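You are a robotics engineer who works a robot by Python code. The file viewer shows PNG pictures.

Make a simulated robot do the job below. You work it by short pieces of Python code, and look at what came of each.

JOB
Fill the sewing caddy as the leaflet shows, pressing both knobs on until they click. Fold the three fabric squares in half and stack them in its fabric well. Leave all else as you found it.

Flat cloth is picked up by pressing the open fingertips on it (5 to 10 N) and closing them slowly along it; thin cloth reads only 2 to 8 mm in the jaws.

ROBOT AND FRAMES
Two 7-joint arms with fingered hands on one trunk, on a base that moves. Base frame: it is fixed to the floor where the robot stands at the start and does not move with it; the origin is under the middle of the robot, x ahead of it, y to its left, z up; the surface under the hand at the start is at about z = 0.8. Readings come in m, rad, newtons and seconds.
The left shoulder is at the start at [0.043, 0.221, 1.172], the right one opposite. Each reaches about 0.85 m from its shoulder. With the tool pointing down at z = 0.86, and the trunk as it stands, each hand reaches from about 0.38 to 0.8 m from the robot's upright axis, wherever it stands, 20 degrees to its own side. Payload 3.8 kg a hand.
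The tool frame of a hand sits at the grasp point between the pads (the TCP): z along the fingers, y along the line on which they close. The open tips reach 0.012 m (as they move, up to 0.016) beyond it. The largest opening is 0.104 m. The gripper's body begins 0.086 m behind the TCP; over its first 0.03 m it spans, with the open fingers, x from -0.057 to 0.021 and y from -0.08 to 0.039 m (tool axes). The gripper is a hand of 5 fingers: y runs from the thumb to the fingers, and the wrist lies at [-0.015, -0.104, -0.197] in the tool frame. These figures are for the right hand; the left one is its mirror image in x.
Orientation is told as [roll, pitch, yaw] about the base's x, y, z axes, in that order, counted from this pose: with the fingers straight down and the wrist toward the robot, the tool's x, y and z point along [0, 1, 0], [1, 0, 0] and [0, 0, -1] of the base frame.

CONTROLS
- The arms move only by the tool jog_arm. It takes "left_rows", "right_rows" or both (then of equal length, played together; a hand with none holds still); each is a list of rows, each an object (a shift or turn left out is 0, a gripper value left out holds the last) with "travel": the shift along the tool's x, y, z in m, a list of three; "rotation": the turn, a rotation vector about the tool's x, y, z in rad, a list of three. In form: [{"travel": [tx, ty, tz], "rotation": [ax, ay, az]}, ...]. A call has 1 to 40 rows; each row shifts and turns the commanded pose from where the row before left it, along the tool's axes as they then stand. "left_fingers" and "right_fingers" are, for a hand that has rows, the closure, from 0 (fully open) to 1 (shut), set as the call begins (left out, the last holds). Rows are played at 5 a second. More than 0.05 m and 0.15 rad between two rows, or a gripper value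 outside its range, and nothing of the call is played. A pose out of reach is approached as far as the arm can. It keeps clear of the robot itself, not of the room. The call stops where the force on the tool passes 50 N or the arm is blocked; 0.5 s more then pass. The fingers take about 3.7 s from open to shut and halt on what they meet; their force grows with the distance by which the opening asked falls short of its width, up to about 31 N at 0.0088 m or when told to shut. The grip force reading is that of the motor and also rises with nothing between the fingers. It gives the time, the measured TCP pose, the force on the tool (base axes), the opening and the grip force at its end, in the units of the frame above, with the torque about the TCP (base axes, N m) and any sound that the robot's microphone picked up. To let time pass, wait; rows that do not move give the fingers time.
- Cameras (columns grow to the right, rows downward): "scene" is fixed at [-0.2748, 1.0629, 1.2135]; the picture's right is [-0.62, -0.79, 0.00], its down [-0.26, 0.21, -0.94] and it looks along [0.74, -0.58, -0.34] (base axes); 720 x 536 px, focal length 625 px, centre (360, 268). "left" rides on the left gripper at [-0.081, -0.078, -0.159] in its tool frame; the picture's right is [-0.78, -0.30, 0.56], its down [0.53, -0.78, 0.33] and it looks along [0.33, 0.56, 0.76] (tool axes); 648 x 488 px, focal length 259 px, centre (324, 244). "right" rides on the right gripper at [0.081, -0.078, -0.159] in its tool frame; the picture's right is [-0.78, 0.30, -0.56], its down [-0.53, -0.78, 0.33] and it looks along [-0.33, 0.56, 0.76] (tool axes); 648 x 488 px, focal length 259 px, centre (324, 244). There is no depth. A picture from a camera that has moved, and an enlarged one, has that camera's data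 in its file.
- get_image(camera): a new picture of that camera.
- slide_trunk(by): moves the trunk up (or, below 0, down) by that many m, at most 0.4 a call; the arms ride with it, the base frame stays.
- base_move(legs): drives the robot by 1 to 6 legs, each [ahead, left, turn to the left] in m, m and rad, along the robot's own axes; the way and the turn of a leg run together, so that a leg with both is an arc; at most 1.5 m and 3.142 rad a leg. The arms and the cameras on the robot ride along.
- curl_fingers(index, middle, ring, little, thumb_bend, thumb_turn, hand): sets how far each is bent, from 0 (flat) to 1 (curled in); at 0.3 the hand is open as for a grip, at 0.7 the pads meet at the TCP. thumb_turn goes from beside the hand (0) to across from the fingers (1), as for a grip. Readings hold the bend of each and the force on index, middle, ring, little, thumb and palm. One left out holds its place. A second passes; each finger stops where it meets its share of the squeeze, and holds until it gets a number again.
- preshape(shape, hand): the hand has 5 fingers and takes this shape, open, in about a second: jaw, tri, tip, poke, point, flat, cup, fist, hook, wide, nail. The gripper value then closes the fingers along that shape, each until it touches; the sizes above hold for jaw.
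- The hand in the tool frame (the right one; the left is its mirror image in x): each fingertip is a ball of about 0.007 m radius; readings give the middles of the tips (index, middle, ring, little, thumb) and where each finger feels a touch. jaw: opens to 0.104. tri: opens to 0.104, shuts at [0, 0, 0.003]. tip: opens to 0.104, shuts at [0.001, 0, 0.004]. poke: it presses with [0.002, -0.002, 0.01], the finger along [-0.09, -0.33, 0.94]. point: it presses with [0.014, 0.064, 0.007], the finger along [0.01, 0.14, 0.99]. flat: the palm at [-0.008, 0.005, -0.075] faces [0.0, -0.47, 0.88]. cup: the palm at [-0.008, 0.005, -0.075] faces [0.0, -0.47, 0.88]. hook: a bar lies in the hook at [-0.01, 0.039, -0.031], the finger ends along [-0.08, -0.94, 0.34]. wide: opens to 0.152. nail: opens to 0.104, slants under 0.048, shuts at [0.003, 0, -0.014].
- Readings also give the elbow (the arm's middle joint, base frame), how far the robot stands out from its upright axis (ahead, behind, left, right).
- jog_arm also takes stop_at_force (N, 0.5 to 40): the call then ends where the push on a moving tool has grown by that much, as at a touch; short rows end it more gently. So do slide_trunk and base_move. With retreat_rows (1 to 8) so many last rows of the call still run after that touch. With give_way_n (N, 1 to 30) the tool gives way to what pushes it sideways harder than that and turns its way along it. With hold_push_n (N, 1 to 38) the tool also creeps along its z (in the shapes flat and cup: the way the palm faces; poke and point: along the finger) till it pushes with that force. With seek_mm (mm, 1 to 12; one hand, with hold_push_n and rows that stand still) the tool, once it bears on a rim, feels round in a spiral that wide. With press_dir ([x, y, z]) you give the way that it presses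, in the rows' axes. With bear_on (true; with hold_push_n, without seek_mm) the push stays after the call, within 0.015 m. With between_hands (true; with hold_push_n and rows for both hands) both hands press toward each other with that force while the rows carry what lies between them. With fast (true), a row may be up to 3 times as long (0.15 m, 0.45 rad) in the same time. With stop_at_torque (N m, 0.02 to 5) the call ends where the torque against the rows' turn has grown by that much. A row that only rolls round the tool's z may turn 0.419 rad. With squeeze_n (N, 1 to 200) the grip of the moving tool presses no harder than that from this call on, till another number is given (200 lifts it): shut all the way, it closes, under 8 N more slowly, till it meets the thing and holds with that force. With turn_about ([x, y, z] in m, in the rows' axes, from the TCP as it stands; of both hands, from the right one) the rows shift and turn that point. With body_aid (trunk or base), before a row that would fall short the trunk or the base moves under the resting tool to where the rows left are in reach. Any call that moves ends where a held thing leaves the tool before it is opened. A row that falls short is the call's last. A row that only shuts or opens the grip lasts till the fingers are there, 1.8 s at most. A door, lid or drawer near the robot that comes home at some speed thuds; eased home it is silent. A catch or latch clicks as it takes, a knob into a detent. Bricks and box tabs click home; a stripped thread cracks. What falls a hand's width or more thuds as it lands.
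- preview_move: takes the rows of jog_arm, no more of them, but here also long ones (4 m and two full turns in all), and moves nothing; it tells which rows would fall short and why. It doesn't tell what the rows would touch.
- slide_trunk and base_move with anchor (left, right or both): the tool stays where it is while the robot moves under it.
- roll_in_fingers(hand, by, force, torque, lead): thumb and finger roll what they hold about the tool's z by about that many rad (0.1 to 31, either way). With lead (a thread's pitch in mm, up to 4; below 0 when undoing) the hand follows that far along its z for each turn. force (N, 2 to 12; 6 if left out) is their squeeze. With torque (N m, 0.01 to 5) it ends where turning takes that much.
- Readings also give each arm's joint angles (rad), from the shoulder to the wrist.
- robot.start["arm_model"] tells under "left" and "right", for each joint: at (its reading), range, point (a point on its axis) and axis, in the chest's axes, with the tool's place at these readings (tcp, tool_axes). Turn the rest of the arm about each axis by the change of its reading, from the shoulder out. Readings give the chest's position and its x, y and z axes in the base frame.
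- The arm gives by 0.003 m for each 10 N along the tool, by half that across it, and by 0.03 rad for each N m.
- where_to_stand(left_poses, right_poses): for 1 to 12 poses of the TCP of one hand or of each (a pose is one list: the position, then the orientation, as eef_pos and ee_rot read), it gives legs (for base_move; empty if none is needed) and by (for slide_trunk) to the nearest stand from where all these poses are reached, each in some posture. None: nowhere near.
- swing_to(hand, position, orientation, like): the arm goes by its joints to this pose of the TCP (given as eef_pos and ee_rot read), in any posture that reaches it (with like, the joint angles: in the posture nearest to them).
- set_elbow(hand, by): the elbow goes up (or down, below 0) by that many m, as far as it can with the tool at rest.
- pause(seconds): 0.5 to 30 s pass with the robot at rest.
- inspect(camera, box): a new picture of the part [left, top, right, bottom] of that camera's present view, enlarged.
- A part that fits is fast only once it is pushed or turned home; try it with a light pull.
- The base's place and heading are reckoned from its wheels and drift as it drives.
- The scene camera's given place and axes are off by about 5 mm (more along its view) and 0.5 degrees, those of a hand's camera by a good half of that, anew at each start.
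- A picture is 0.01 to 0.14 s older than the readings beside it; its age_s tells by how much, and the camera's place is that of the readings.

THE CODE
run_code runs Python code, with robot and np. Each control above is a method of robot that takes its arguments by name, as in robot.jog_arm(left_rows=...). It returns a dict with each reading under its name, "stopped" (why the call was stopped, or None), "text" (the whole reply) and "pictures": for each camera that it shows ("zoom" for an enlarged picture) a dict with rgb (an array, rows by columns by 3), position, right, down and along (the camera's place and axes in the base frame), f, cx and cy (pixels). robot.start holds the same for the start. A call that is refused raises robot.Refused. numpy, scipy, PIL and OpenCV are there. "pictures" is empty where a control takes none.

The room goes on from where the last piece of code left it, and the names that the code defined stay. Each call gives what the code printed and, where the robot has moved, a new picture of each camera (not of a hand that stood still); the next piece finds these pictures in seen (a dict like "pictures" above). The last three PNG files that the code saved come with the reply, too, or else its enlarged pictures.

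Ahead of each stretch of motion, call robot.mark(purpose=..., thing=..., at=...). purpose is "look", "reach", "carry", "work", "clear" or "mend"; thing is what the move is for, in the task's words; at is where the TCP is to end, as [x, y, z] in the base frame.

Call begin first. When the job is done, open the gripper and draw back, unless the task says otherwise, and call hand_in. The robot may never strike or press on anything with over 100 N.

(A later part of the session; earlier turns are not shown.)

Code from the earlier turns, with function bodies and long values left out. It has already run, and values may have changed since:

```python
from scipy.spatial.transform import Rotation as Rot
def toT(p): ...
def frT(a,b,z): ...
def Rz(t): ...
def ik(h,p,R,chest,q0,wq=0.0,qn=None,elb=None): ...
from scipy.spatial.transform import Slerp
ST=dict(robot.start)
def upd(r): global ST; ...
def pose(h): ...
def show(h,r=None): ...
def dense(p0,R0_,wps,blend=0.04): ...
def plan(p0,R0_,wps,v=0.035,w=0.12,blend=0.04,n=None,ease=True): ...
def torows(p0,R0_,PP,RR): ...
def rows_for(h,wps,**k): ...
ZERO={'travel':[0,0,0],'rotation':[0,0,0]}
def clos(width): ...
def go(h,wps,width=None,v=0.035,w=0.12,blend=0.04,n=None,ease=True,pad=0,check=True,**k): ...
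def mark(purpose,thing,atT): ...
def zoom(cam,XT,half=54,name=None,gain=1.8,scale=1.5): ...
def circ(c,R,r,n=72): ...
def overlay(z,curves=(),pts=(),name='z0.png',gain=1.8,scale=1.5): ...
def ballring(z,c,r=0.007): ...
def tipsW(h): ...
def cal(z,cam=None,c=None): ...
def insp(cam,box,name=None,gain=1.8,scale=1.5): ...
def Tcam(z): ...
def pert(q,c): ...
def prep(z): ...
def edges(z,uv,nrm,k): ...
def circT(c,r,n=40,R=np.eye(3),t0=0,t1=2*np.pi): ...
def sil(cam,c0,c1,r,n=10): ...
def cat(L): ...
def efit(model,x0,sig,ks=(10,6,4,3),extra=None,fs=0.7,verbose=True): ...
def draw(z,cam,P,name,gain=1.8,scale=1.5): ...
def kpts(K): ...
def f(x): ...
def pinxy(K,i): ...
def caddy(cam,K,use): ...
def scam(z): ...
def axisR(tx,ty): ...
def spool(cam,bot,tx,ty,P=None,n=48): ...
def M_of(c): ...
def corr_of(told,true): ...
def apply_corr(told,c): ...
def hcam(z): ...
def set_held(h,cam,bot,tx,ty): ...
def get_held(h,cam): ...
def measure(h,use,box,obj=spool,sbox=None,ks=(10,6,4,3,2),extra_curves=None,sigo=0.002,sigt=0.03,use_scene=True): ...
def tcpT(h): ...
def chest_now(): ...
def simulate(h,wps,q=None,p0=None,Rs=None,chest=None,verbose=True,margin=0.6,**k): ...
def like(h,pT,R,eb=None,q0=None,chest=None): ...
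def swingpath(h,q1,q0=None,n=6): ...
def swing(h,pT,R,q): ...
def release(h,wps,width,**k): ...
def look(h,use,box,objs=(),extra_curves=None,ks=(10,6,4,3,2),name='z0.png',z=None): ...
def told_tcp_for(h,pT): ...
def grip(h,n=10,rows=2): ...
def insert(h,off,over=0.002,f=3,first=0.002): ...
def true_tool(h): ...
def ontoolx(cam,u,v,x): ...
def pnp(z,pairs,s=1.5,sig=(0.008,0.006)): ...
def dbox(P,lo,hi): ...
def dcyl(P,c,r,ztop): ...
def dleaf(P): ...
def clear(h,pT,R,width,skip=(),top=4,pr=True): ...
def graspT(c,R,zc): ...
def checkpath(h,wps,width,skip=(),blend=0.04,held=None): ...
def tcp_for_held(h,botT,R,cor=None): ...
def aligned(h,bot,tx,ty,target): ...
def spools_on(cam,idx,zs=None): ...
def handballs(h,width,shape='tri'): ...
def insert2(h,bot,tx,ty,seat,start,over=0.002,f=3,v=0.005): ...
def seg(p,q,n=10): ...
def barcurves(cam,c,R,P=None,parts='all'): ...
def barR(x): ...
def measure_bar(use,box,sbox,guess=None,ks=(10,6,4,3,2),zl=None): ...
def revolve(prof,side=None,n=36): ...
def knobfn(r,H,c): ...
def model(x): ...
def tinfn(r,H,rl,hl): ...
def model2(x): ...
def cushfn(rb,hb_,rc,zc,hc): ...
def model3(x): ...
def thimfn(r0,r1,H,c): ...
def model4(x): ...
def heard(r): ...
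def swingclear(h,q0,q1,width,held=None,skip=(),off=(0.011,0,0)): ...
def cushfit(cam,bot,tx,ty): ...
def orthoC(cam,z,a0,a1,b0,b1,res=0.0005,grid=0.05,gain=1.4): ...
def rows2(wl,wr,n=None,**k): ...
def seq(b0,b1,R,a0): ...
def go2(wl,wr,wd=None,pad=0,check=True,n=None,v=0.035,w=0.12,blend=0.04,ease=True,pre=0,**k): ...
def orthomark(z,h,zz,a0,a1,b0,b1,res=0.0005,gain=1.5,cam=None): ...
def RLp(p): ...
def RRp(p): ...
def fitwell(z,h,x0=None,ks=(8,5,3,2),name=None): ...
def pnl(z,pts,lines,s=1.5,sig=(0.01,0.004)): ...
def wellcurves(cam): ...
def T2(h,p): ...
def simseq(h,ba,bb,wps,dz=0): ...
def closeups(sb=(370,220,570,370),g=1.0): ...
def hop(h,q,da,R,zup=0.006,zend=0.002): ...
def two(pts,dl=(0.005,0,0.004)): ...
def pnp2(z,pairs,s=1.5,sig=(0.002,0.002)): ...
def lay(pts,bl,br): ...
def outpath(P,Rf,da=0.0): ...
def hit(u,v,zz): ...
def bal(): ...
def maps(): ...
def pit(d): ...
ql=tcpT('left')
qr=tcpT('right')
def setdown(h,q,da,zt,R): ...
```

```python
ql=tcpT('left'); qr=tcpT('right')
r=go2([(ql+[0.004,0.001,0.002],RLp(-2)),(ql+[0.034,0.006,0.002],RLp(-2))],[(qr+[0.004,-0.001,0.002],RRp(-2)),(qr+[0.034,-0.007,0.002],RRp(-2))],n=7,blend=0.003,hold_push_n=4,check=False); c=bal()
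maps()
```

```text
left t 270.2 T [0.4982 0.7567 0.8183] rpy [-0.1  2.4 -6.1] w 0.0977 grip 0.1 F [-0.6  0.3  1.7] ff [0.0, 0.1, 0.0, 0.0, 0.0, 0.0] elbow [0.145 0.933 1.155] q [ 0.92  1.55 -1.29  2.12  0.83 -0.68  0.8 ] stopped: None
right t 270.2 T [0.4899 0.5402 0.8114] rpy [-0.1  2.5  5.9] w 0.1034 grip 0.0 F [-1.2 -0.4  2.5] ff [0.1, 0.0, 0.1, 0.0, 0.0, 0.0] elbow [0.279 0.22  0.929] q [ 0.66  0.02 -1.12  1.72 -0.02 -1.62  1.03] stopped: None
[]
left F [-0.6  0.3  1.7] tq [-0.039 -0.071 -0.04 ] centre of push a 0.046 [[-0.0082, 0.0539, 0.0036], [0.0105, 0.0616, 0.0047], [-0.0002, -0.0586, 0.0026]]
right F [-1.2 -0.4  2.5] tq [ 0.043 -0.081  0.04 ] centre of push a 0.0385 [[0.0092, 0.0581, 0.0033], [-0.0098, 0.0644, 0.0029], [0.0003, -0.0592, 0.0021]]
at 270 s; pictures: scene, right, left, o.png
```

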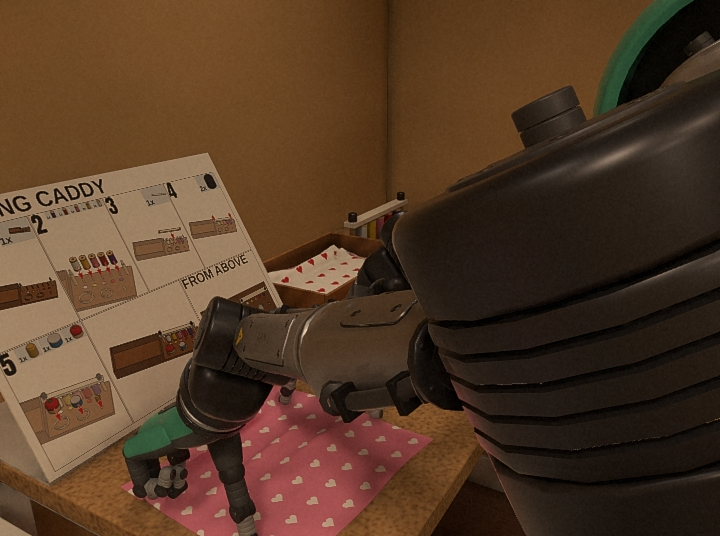

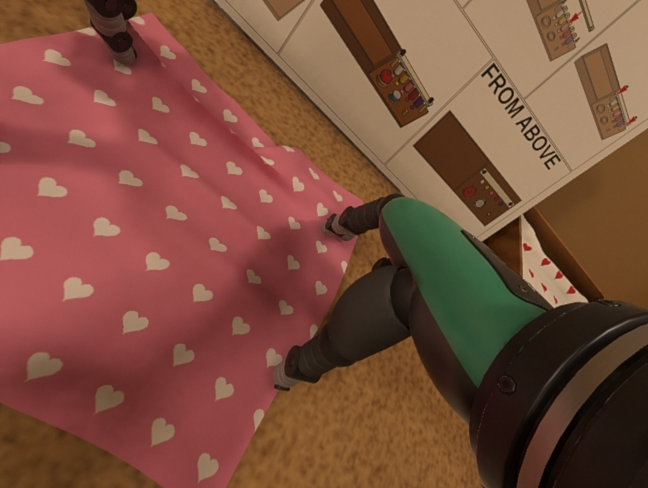

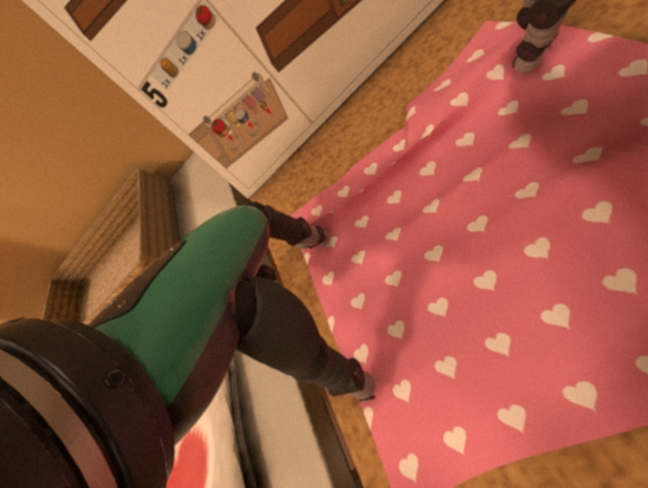

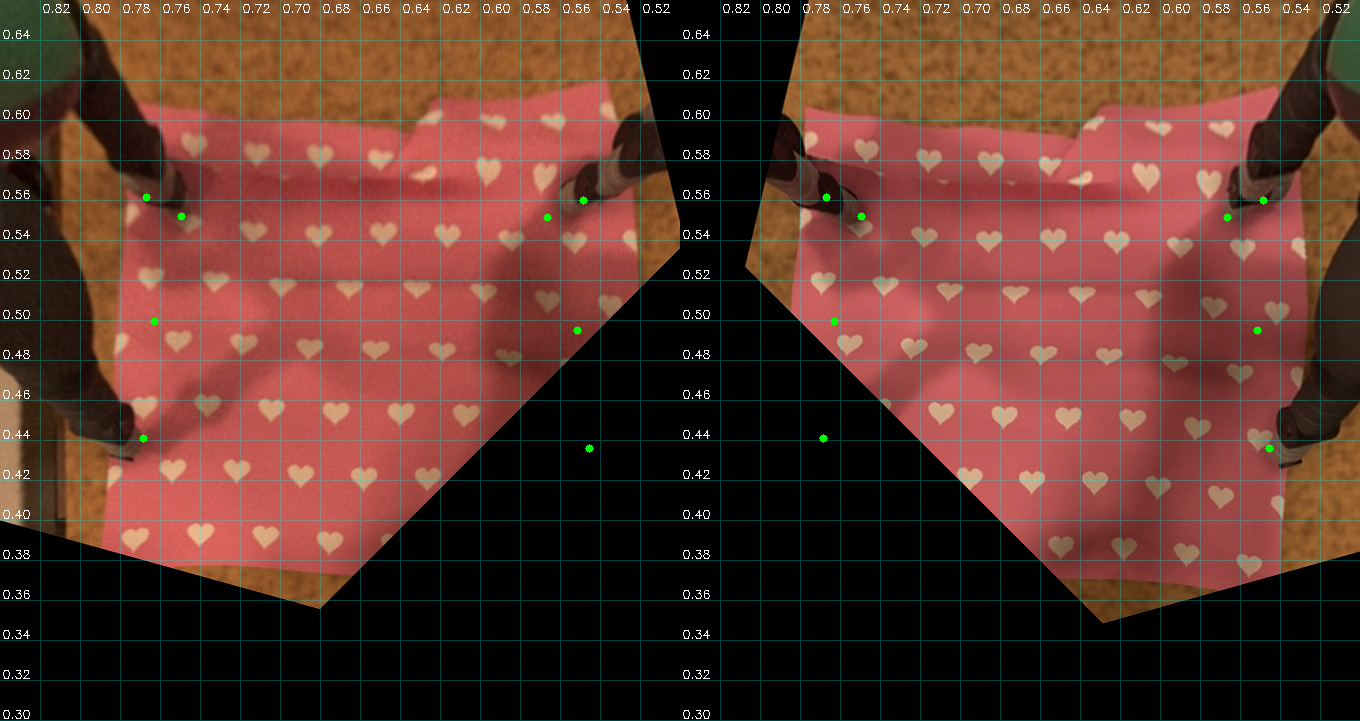

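```python
ql=tcpT('left'); qr=tcpT('right')
def hop2(h,q,d,zt,R,n=12):
    p0,Rr=pose(h); pts=[q+[0,0,0.006]]+[q+np.array([d[0]*t,d[1]*t,0.008]) for t in np.linspace(0,1,n-3)]+[np.r_[q[0]+d[0],q[1]+d[1],(q[2]+0.008+zt)/2],np.r_[q[0]+d[0],q[1]+d[1],zt]]
    Rs=Slerp([0,1],Rot.from_matrix([Rr,R]))(np.clip(np.arange(1,n+1)/5,0,1)).as_matrix()
    return torows(p0,Rr,[frT(*p) for p in pts],Rs)
r=upd(robot.jog_arm(left_rows=[{'travel':[0,0,-0.004],'rotation':[0,0,0]}],right_rows=[{'travel':[0,0,-0.004],'rotation':[0,0,0]}]))
ql2=tcpT('left'); qr2=tcpT('right'); ql2[2]-=0.003; qr2[2]-=0.003
r=upd(robot.jog_arm(left_rows=hop2('left',ql2,(ql[0]+0.005-ql2[0],-0.005),0.817,RLp(0.3)),right_rows=hop2('right',qr2,(qr[0]-0.005-qr2[0],0.007),0.8125,RRp(0.1)),left_fingers=clos(0.036),right_fingers=clos(0.036))); show('left'); show('right')
T0={h:toT(np.array(ST[h+'_wrist_torque'])) for h in('left','right')}; print(T0)
maps()
```

```text
left t 273.8 T [0.5036 0.7507 0.8168] rpy [-0.3 -0.4 -6.1] w 0.035 grip 0.1 F [0.4 0.4 0.3] ff [0.0, 0.0, 0.0, 0.1, 0.0, 0.0] elbow [0.145 0.933 1.154] q [ 0.9   1.55 -1.3   2.13  0.73 -0.64  0.89] stopped: None
right t 273.8 T [0.4847 0.5479 0.8124] rpy [0.1 0.  5.9] w 0.035 grip 0.1 F [-0.4  0.1  0.3] ff [0.1, 0.0, 0.0, 0.0, 0.0, 0.1] elbow [0.275 0.221 0.927] q [ 0.64  0.02 -1.15  1.73 -0.07 -1.61  1.06] stopped: None
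{'left': array([-0.0319,  0.0555, -0.03  ]), 'right': array([-0.0054, -0.0409, -0.02  ])}
at 274 s; pictures: scene, right, left, o.png
```

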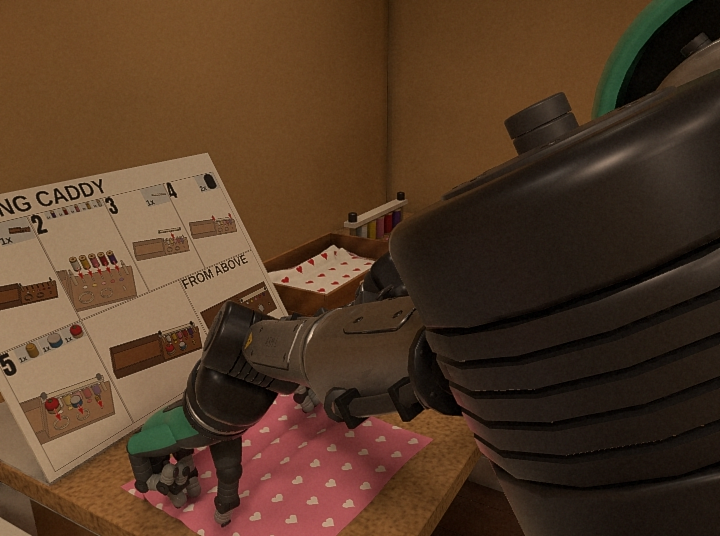

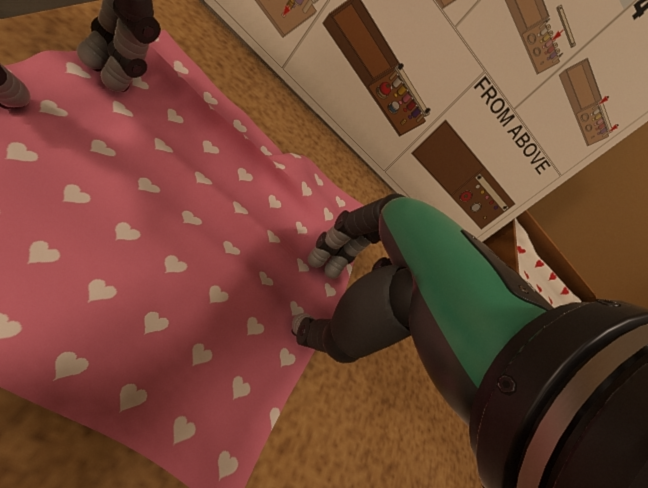

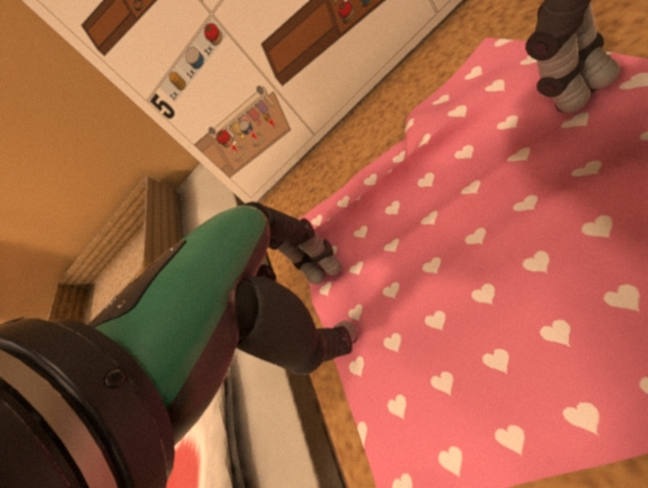

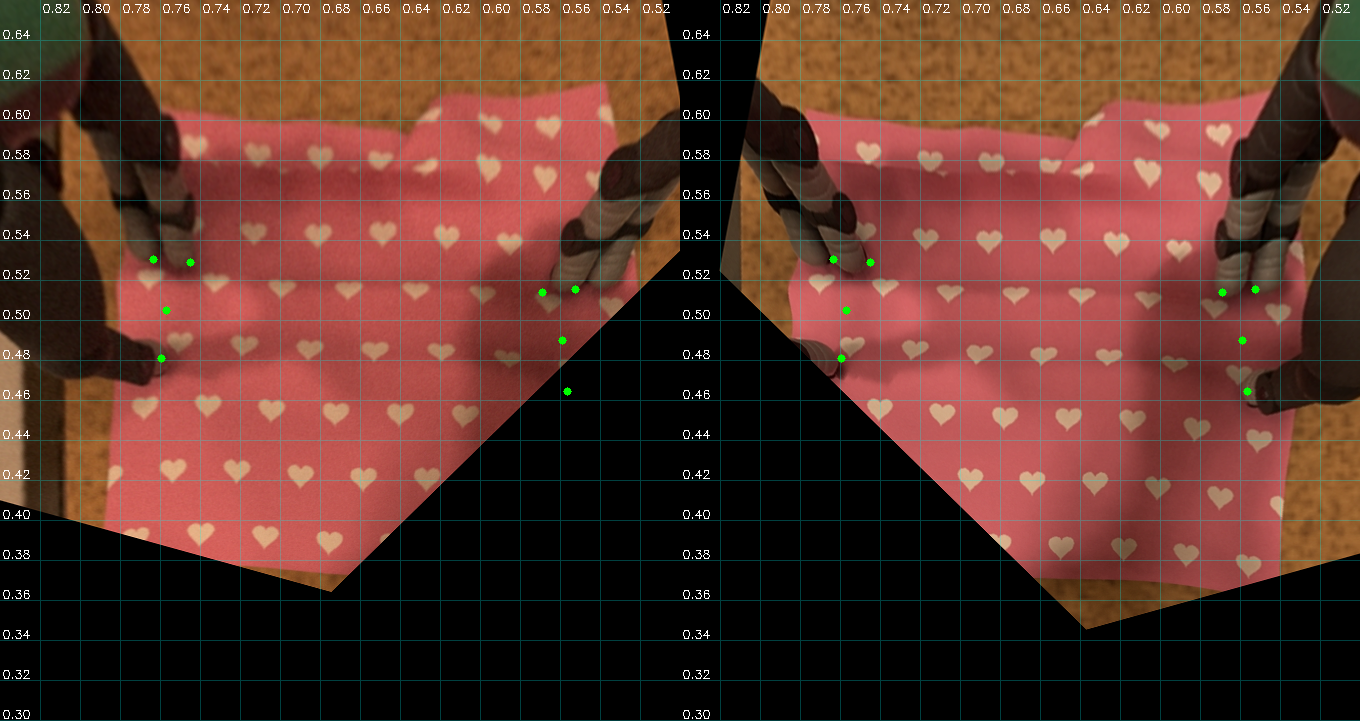

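```python
mark('work','pink fabric square',(tcpT('left')+tcpT('right'))/2+[-0.004,0,-0.002])
L=rows_for('left',[(tcpT('left')+[-0.004,0,0],None)],n=1); Rr=rows_for('right',[(tcpT('right')+[-0.003,0,0],None)],n=1)
r=upd(robot.jog_arm(left_rows=L+[ZERO]*5,right_rows=Rr+[ZERO]*5,hold_push_n=7)); show('left'); show('right'); c=bal()
dl=float(np.clip((c['left']+0.003)*30,-0.7,0.7)); dr=float(np.clip((c['right']+0.003)*30,-0.7,0.7)); print(dl,dr)
r=upd(robot.jog_arm(left_rows=[pit(dl)]+[ZERO]*3,right_rows=[pit(dr)]+[ZERO]*3,left_fingers=clos(0.02),right_fingers=clos(0.02),hold_push_n=7)); show('left'); show('right'); c=bal()
maps(); closeups((110,410,290,536),0.8)
```

```text
left t 275.5 T [0.5011 0.7515 0.8158] rpy [-0.2 -0.6 -6.1] w 0.0353 grip 0.1 F [2.5 0.4 6.7] ff [0.0, 0.0, 0.0, 0.0, 0.2, 0.0] elbow [0.144 0.933 1.155] q [ 0.9   1.55 -1.3   2.13  0.72 -0.64  0.9 ] stopped: None
right t 275.5 T [0.4821 0.5477 0.8104] rpy [ 0.3 -0.2  5.8] w 0.035 grip 0.0 F [ 1.  -0.1  7.6] ff [0.0, 0.0, 0.1, 0.0, 0.1, 0.1] elbow [0.273 0.221 0.925] q [ 0.64  0.02 -1.15  1.73 -0.08 -1.61  1.06] stopped: None
left F [2.5 0.4 6.7] tq [0.015 0.037 0.02 ] centre of push a -0.0101 [[-0.0092, 0.0252, 0.0049], [0.0091, 0.025, 0.0043], [0.0003, -0.0241, 0.0024]]
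right F [ 1.  -0.1  7.6] tq [-0.066  0.133 -0.02 ] centre of push a -0.0192 [[0.0091, 0.0249, 0.0042], [-0.009, 0.025, 0.0041], [0.0004, -0.0249, 0.0028]]
-0.21222602530256182 -0.4856893696178957
left t 277.5 T [0.4995 0.751  0.8157] rpy [-0.2 -0.2 -6.1] w 0.0167 grip 0.1 F [-1.   0.5  5.7] ff [0.0, 0.0, 0.0, 0.0, 0.8, 0.0] elbow [0.144 0.933 1.155] q [ 0.9   1.55 -1.3   2.14  0.73 -0.64  0.89] stopped: stopped in row 4 (left hand): the held thing left the tool; the commanded pose is now the measured one
right t 277.5 T [0.4818 0.548  0.8092] rpy [0.1 0.1 5.8] w 0.0129 grip 5.9 F [0.8 0.4 2.4] ff [0.0, 0.1, 0.0, 0.0, 0.1, 0.0] elbow [0.273 0.221 0.926] q [ 0.64  0.02 -1.15  1.73 -0.08 -1.61  1.06] stopped: stopped in row 4 (left hand): the held thing left the tool; the commanded pose is now the measured one
left F [-1.   0.5  5.7] tq [-0.007 -0.019  0.   ] centre of push a 0.0053 [[-0.009, 0.0162, 0.004], [0.0093, 0.0163, 0.0047], [0.0006, -0.0154, 0.0031]]
right F [0.8 0.4 2.4] tq [-0.017  0.039 -0.01 ] centre of push a -0.0203 [[0.0078, 0.0091, 0.0031], [-0.0094, 0.0124, 0.0016], [0.0015, -0.0058, 0.001]]
at 278 s; pictures: scene, right, left, o.png, f.png, c.png
```

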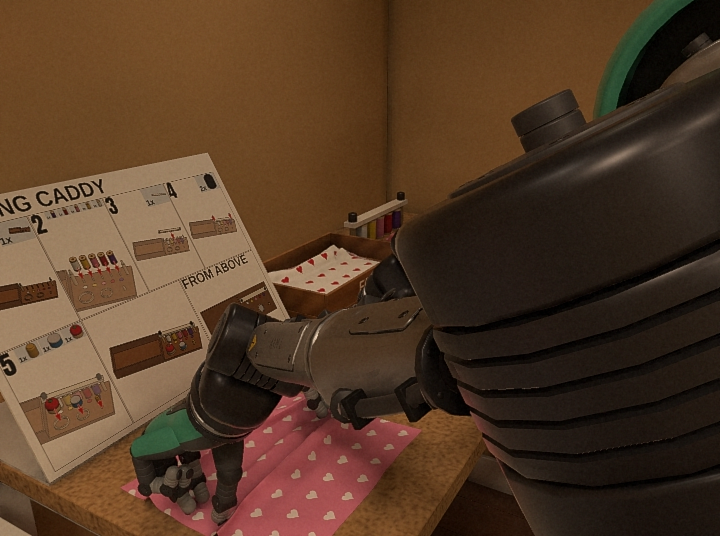

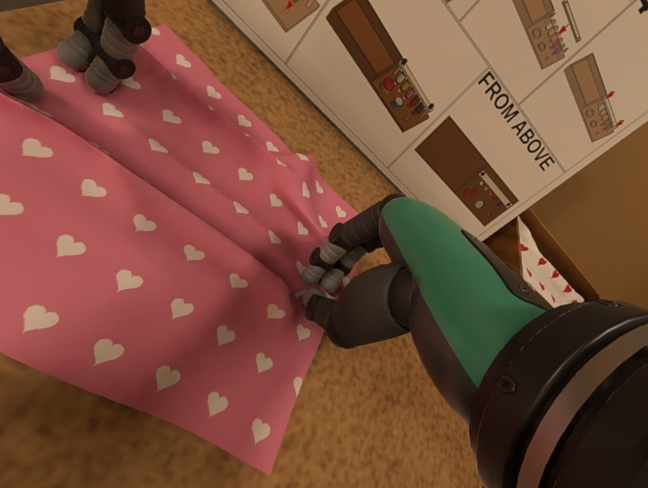

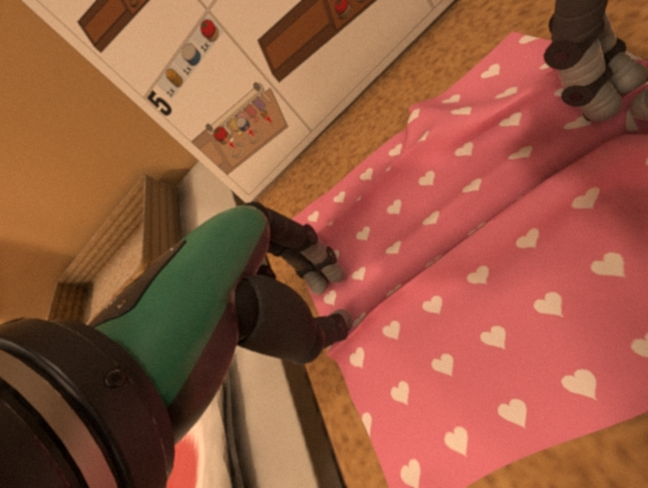

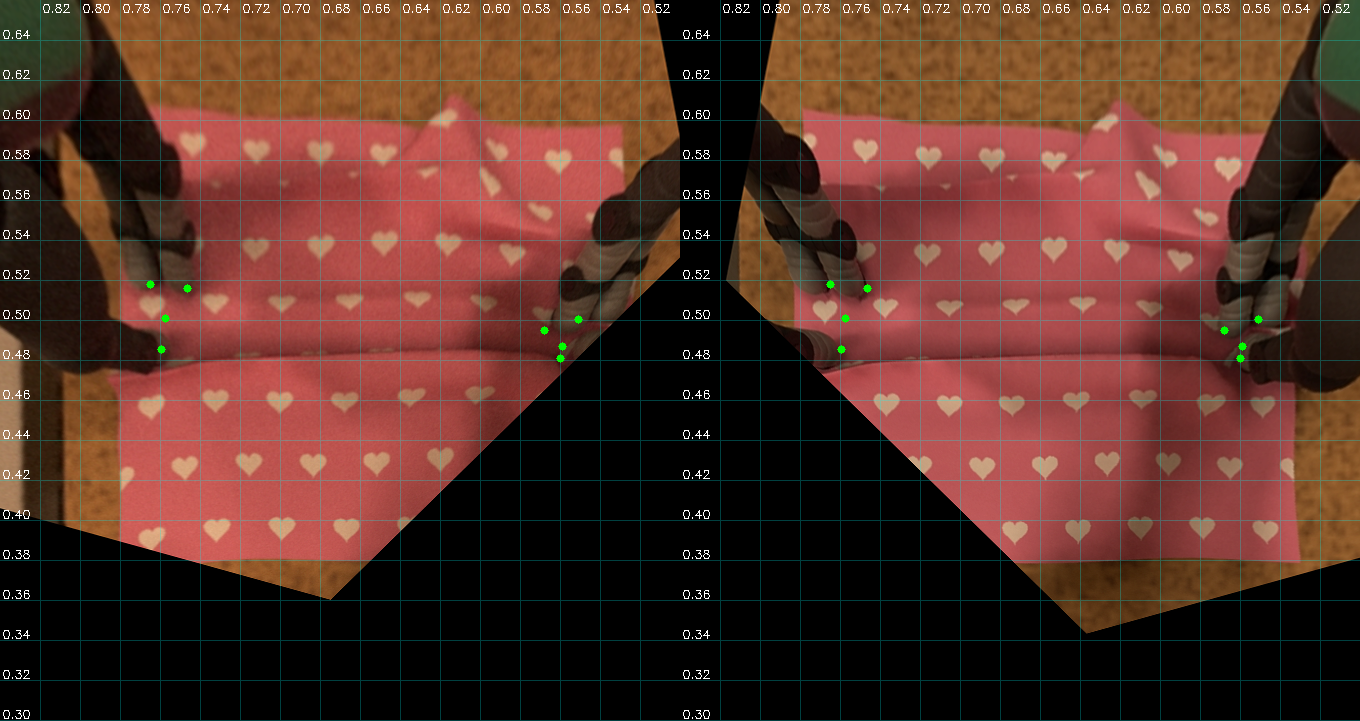

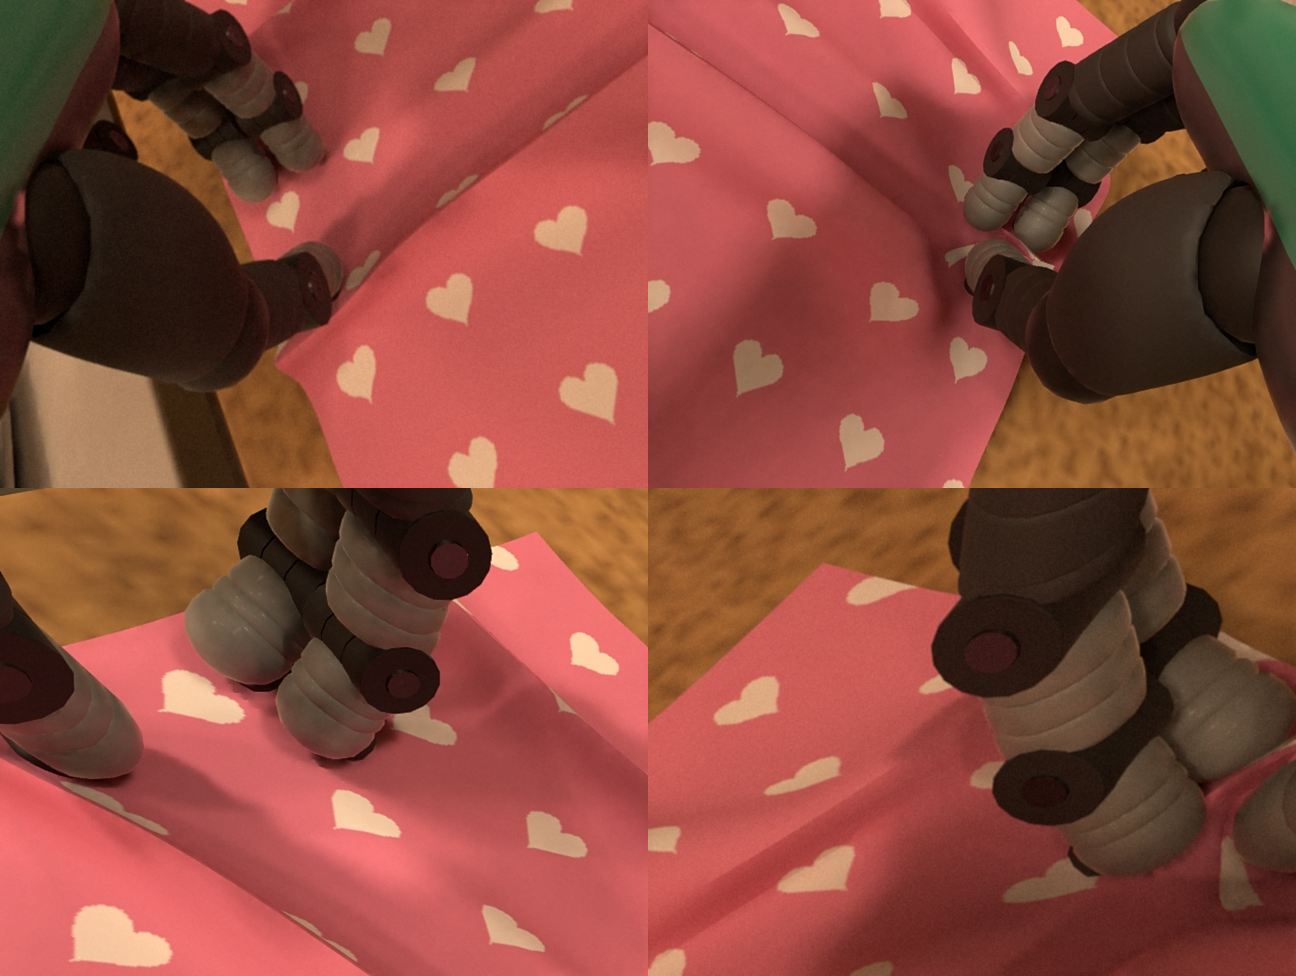

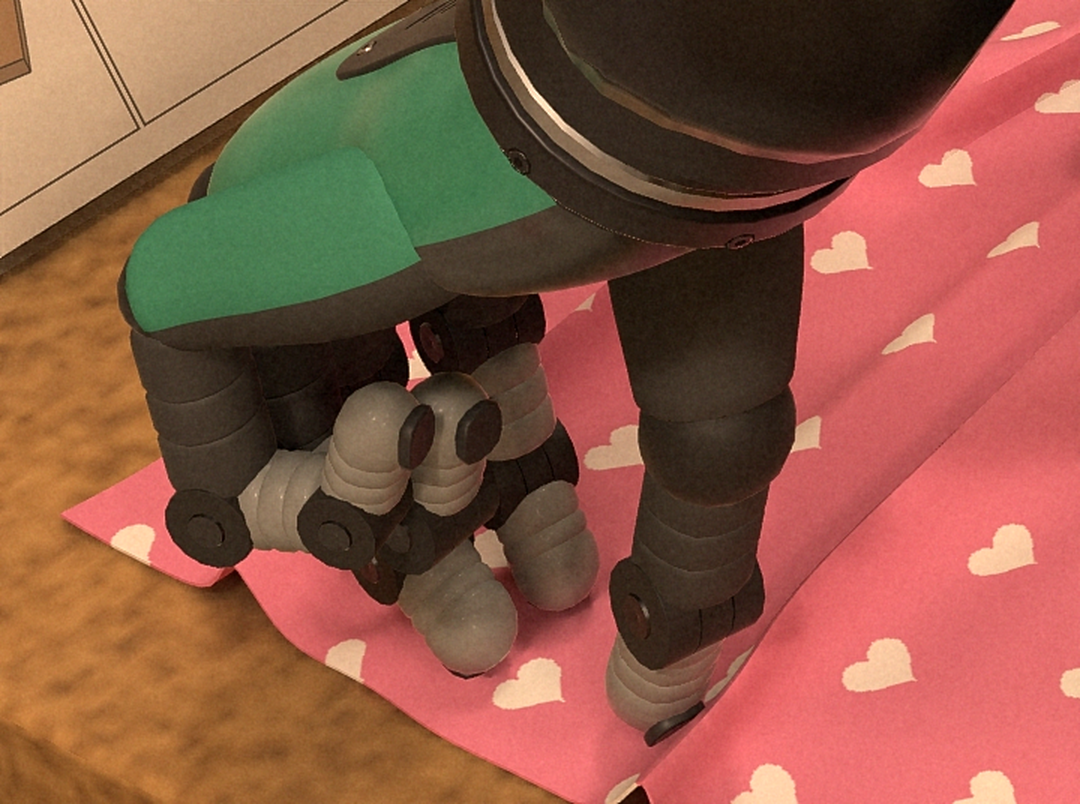

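```python
ql=tcpT('left'); qr=tcpT('right'); tl=true_tool('left')[0]; tr=true_tool('right')[0]; print(tl,tr)
mark('mend','pink fabric square',((ql+qr)/2))
def hop3(h,q,d,zt,R,up=0.016,n=9):
    p0,Rr=pose(h); pts=[q+[0,0,up*0.8]]+[q+np.array([d[0]*t,d[1]*t,up]) for t in np.linspace(0,1,n-3)]+[np.r_[q[0]+d[0],q[1]+d[1],(q[2]+up)*0.4+zt*0.6],np.r_[q[0]+d[0],q[1]+d[1],zt]]
    return torows(p0,Rr,[frT(*p) for p in pts],[R]*n)
r=upd(robot.jog_arm(left_rows=hop3('left',ql,(0.4955-tl[0],-0.003),0.818,RLp(0.3)),right_rows=hop3('right',qr,(0.4905-tr[0],0.003),0.8135,RRp(0.0)),left_fingers=clos(0.066),right_fingers=clos(0.05))); show('left'); show('right')
T0={h:toT(np.array(ST[h+'_wrist_torque'])) for h in('left','right')}; print(T0)
maps(); insp('scene',(110,410,290,536),'c.png',gain=1.6);
```

```text
[0.5005 0.757  0.8105] [0.4867 0.5589 0.8091]
left t 280.0 T [0.4949 0.7478 0.8157] rpy [ 0.1 -0.4 -6.1] w 0.065 grip 0.1 F [0.1 0.5 0.7] ff [0.0, 0.0, 0.0, 0.0, 0.0, 0.0] elbow [0.142 0.934 1.157] q [ 0.88  1.56 -1.3   2.16  0.69 -0.65  0.93] stopped: None
right t 280.0 T [0.4862 0.5508 0.8123] rpy [0.  0.2 5.8] w 0.0498 grip 0.1 F [0.3 0.4 0.4] ff [0.0, 0.0, 0.0, 0.0, 0.0, 0.1] elbow [0.275 0.226 0.927] q [ 0.64  0.   -1.14  1.71 -0.07 -1.61  1.05] stopped: None
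{'left': array([-0.013 , -0.0056, -0.01  ]), 'right': array([-0.0448,  0.0499, -0.03  ])}
at 280 s; pictures: scene, right, left, o.png, c.png
```

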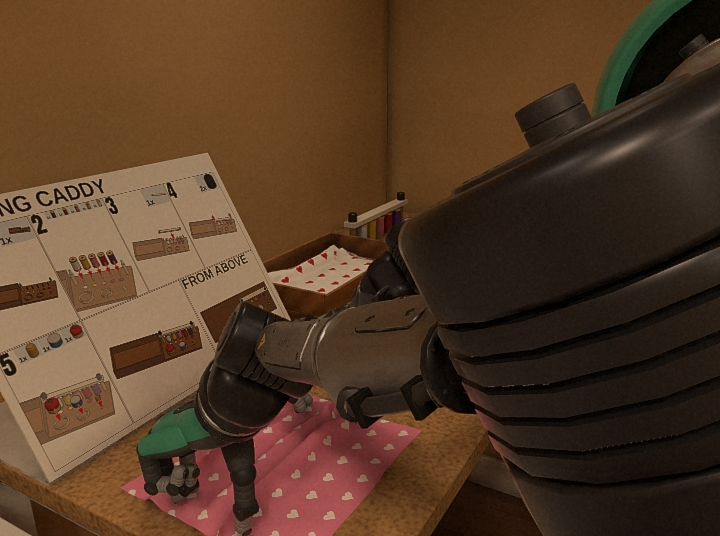

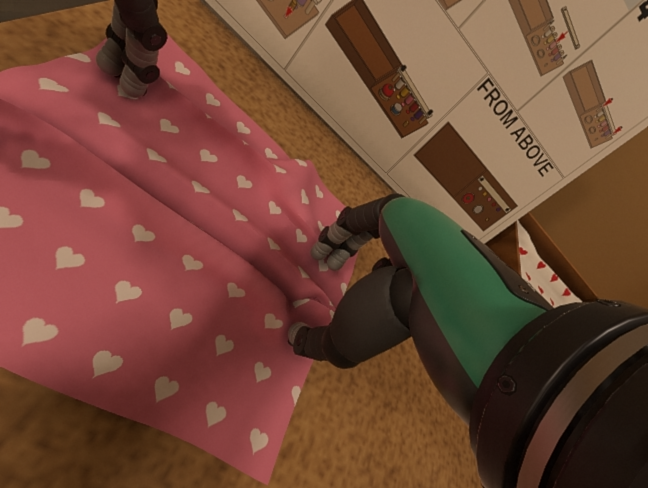

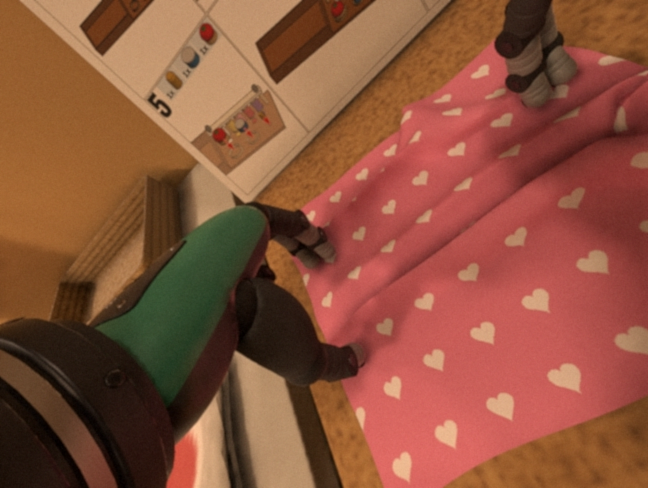

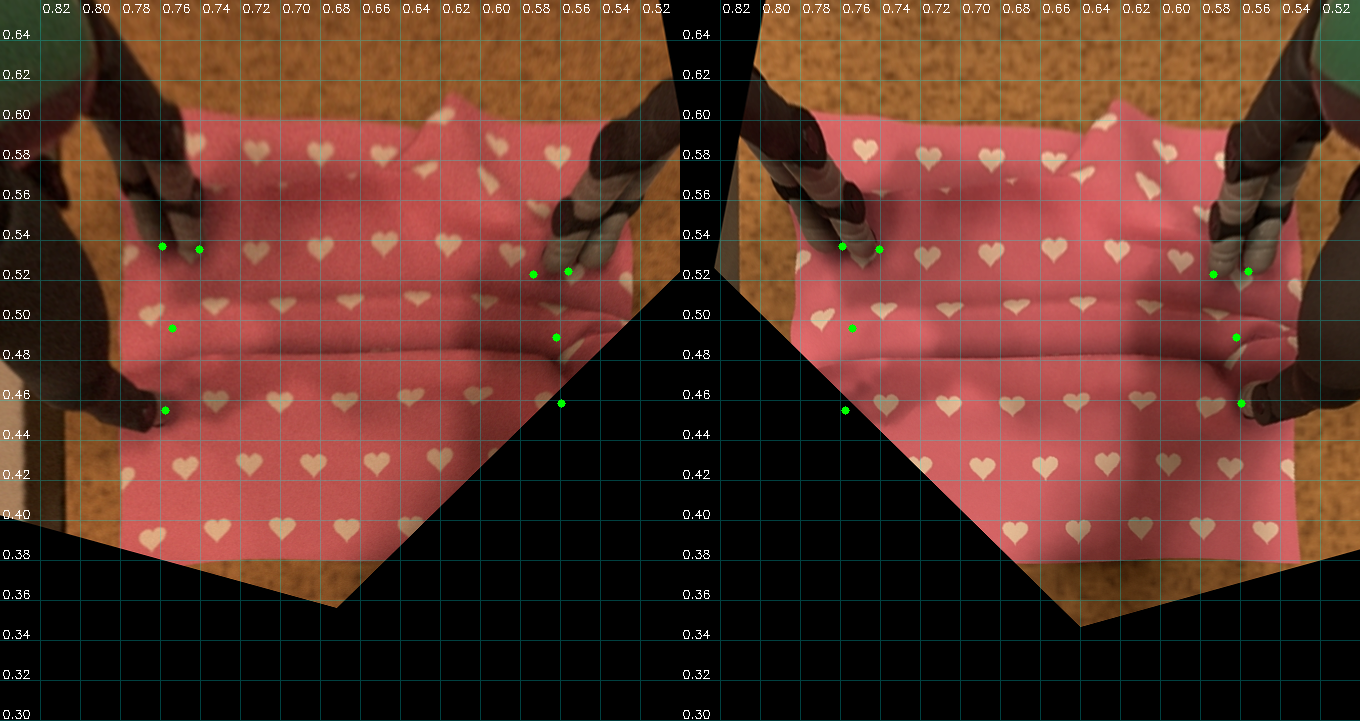

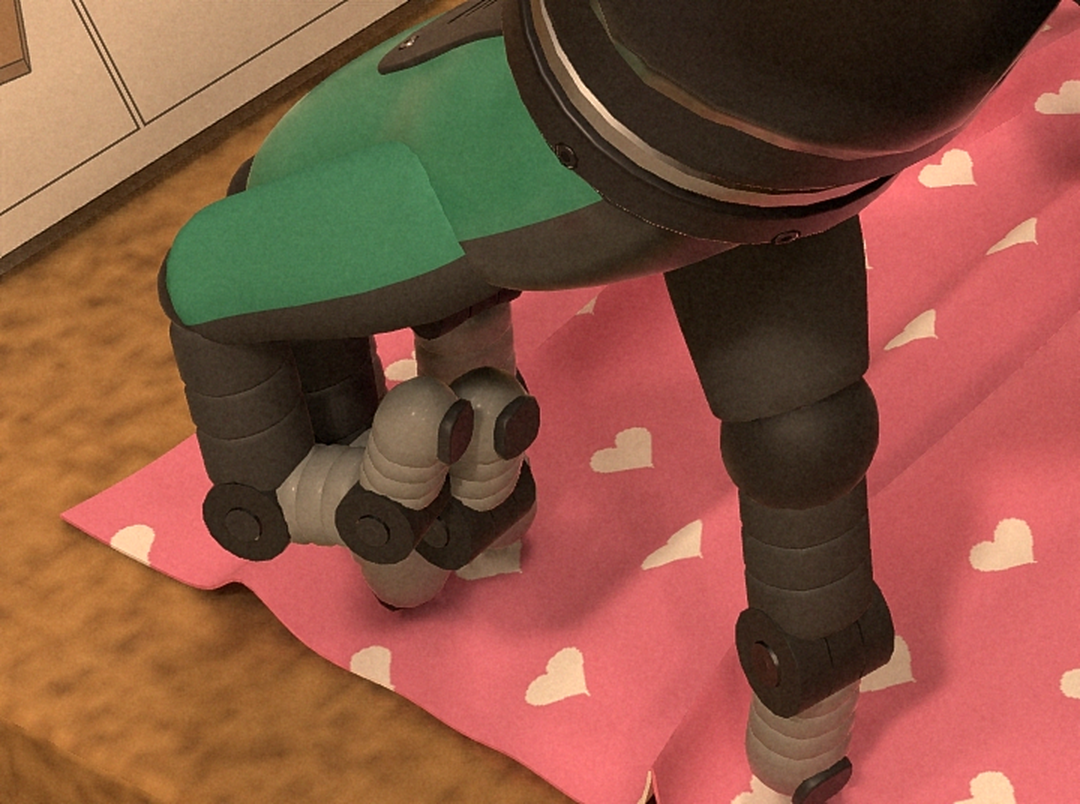

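```python
T0={'left':np.array([-0.015,0.045,-0.02]),'right':np.array([-0.015,0.015,-0.02])}
mark('work','pink fabric square',(tcpT('left')+tcpT('right'))/2)
r=upd(robot.jog_arm(left_rows=[ZERO]*5,right_rows=[ZERO]*5,hold_push_n=9)); show('left'); show('right'); c=bal()
dl=float(np.clip((c['left']+0.005)*28,-0.9,0.9)); dr=float(np.clip((c['right']+0.005)*30,-0.9,0.9)); print(dl,dr)
r=upd(robot.jog_arm(left_rows=[pit(dl)]+[ZERO]*12,right_rows=[pit(dr)]+[ZERO]*12,left_fingers=1.0,right_fingers=1.0,hold_push_n=9,squeeze_n=16)); show('left'); show('right'); c=bal()
maps(); closeups((110,410,290,536),0.8)
```

```text
left t 281.4 T [0.4959 0.748  0.8156] rpy [ 0.3 -0.6 -6.1] w 0.0676 grip 0.1 F [ 0.9  1.6 10.1] ff [0.0, 0.0, 0.1, 0.0, 0.1, 0.0] elbow [0.143 0.933 1.155] q [ 0.88  1.56 -1.3   2.16  0.68 -0.65  0.93] stopped: None
right t 281.4 T [0.4863 0.5511 0.8102] rpy [0.2 0.  5.8] w 0.0502 grip 0.2 F [ 1.1 -1.1  8.8] ff [0.0, 0.0, 0.0, 0.1, 0.1, 0.0] elbow [0.274 0.226 0.926] q [ 0.64  0.   -1.14  1.7  -0.08 -1.6   1.05] stopped: None
left F [ 0.9  1.6 10.1] tq [0.081 0.122 0.06 ] centre of push a -0.0132 [[-0.0095, 0.0406, 0.0041], [0.0089, 0.04, 0.0045], [-0.0007, -0.0414, 0.003]]
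right F [ 1.1 -1.1  8.8] tq [-0.024 -0.032  0.01 ] centre of push a 0.0022 [[0.0091, 0.0325, 0.0037], [-0.0093, 0.0322, 0.0036], [0.0009, -0.033, 0.0031]]
-0.23076738370345018 0.21451801339107526
left t 284.5 T [0.4985 0.7473 0.8143] rpy [-0.1 -0.9 -6. ] w 0.0186 grip 16.3 F [ 5.2 -0.4  8.6] ff [0.0, 0.0, 0.1, 0.0, 0.0, 0.0] elbow [0.144 0.933 1.154] q [ 0.88  1.55 -1.29  2.15  0.68 -0.64  0.94] stopped: None
right t 284.5 T [0.4876 0.5519 0.8099] rpy [ 0.2 -0.8  5.9] w 0.0076 grip 16.1 F [ 3.7 -0.2 10.5] ff [0.0, 0.1, 0.0, 0.0, 0.1, 0.0] elbow [0.274 0.225 0.926] q [ 0.64  0.   -1.15  1.71 -0.09 -1.59  1.06] stopped: None
left F [ 5.2 -0.4  8.6] tq [-0.064 -0.164  0.08 ] centre of push a 0.0118 [[-0.0074, 0.0126, 0.003], [0.0092, 0.0131, 0.001], [-0.0023, 0.0002, -0.0026]]
right F [ 3.7 -0.2 10.5] tq [-0.015  0.018  0.   ] centre of push a -0.006 [[0.0078, 0.0023, 0.0036], [-0.0097, 0.0104, 0.0007], [-0.0001, -0.0114, 0.001]]
at 285 s; pictures: scene, right, left, o.png, f.png, c.png
```

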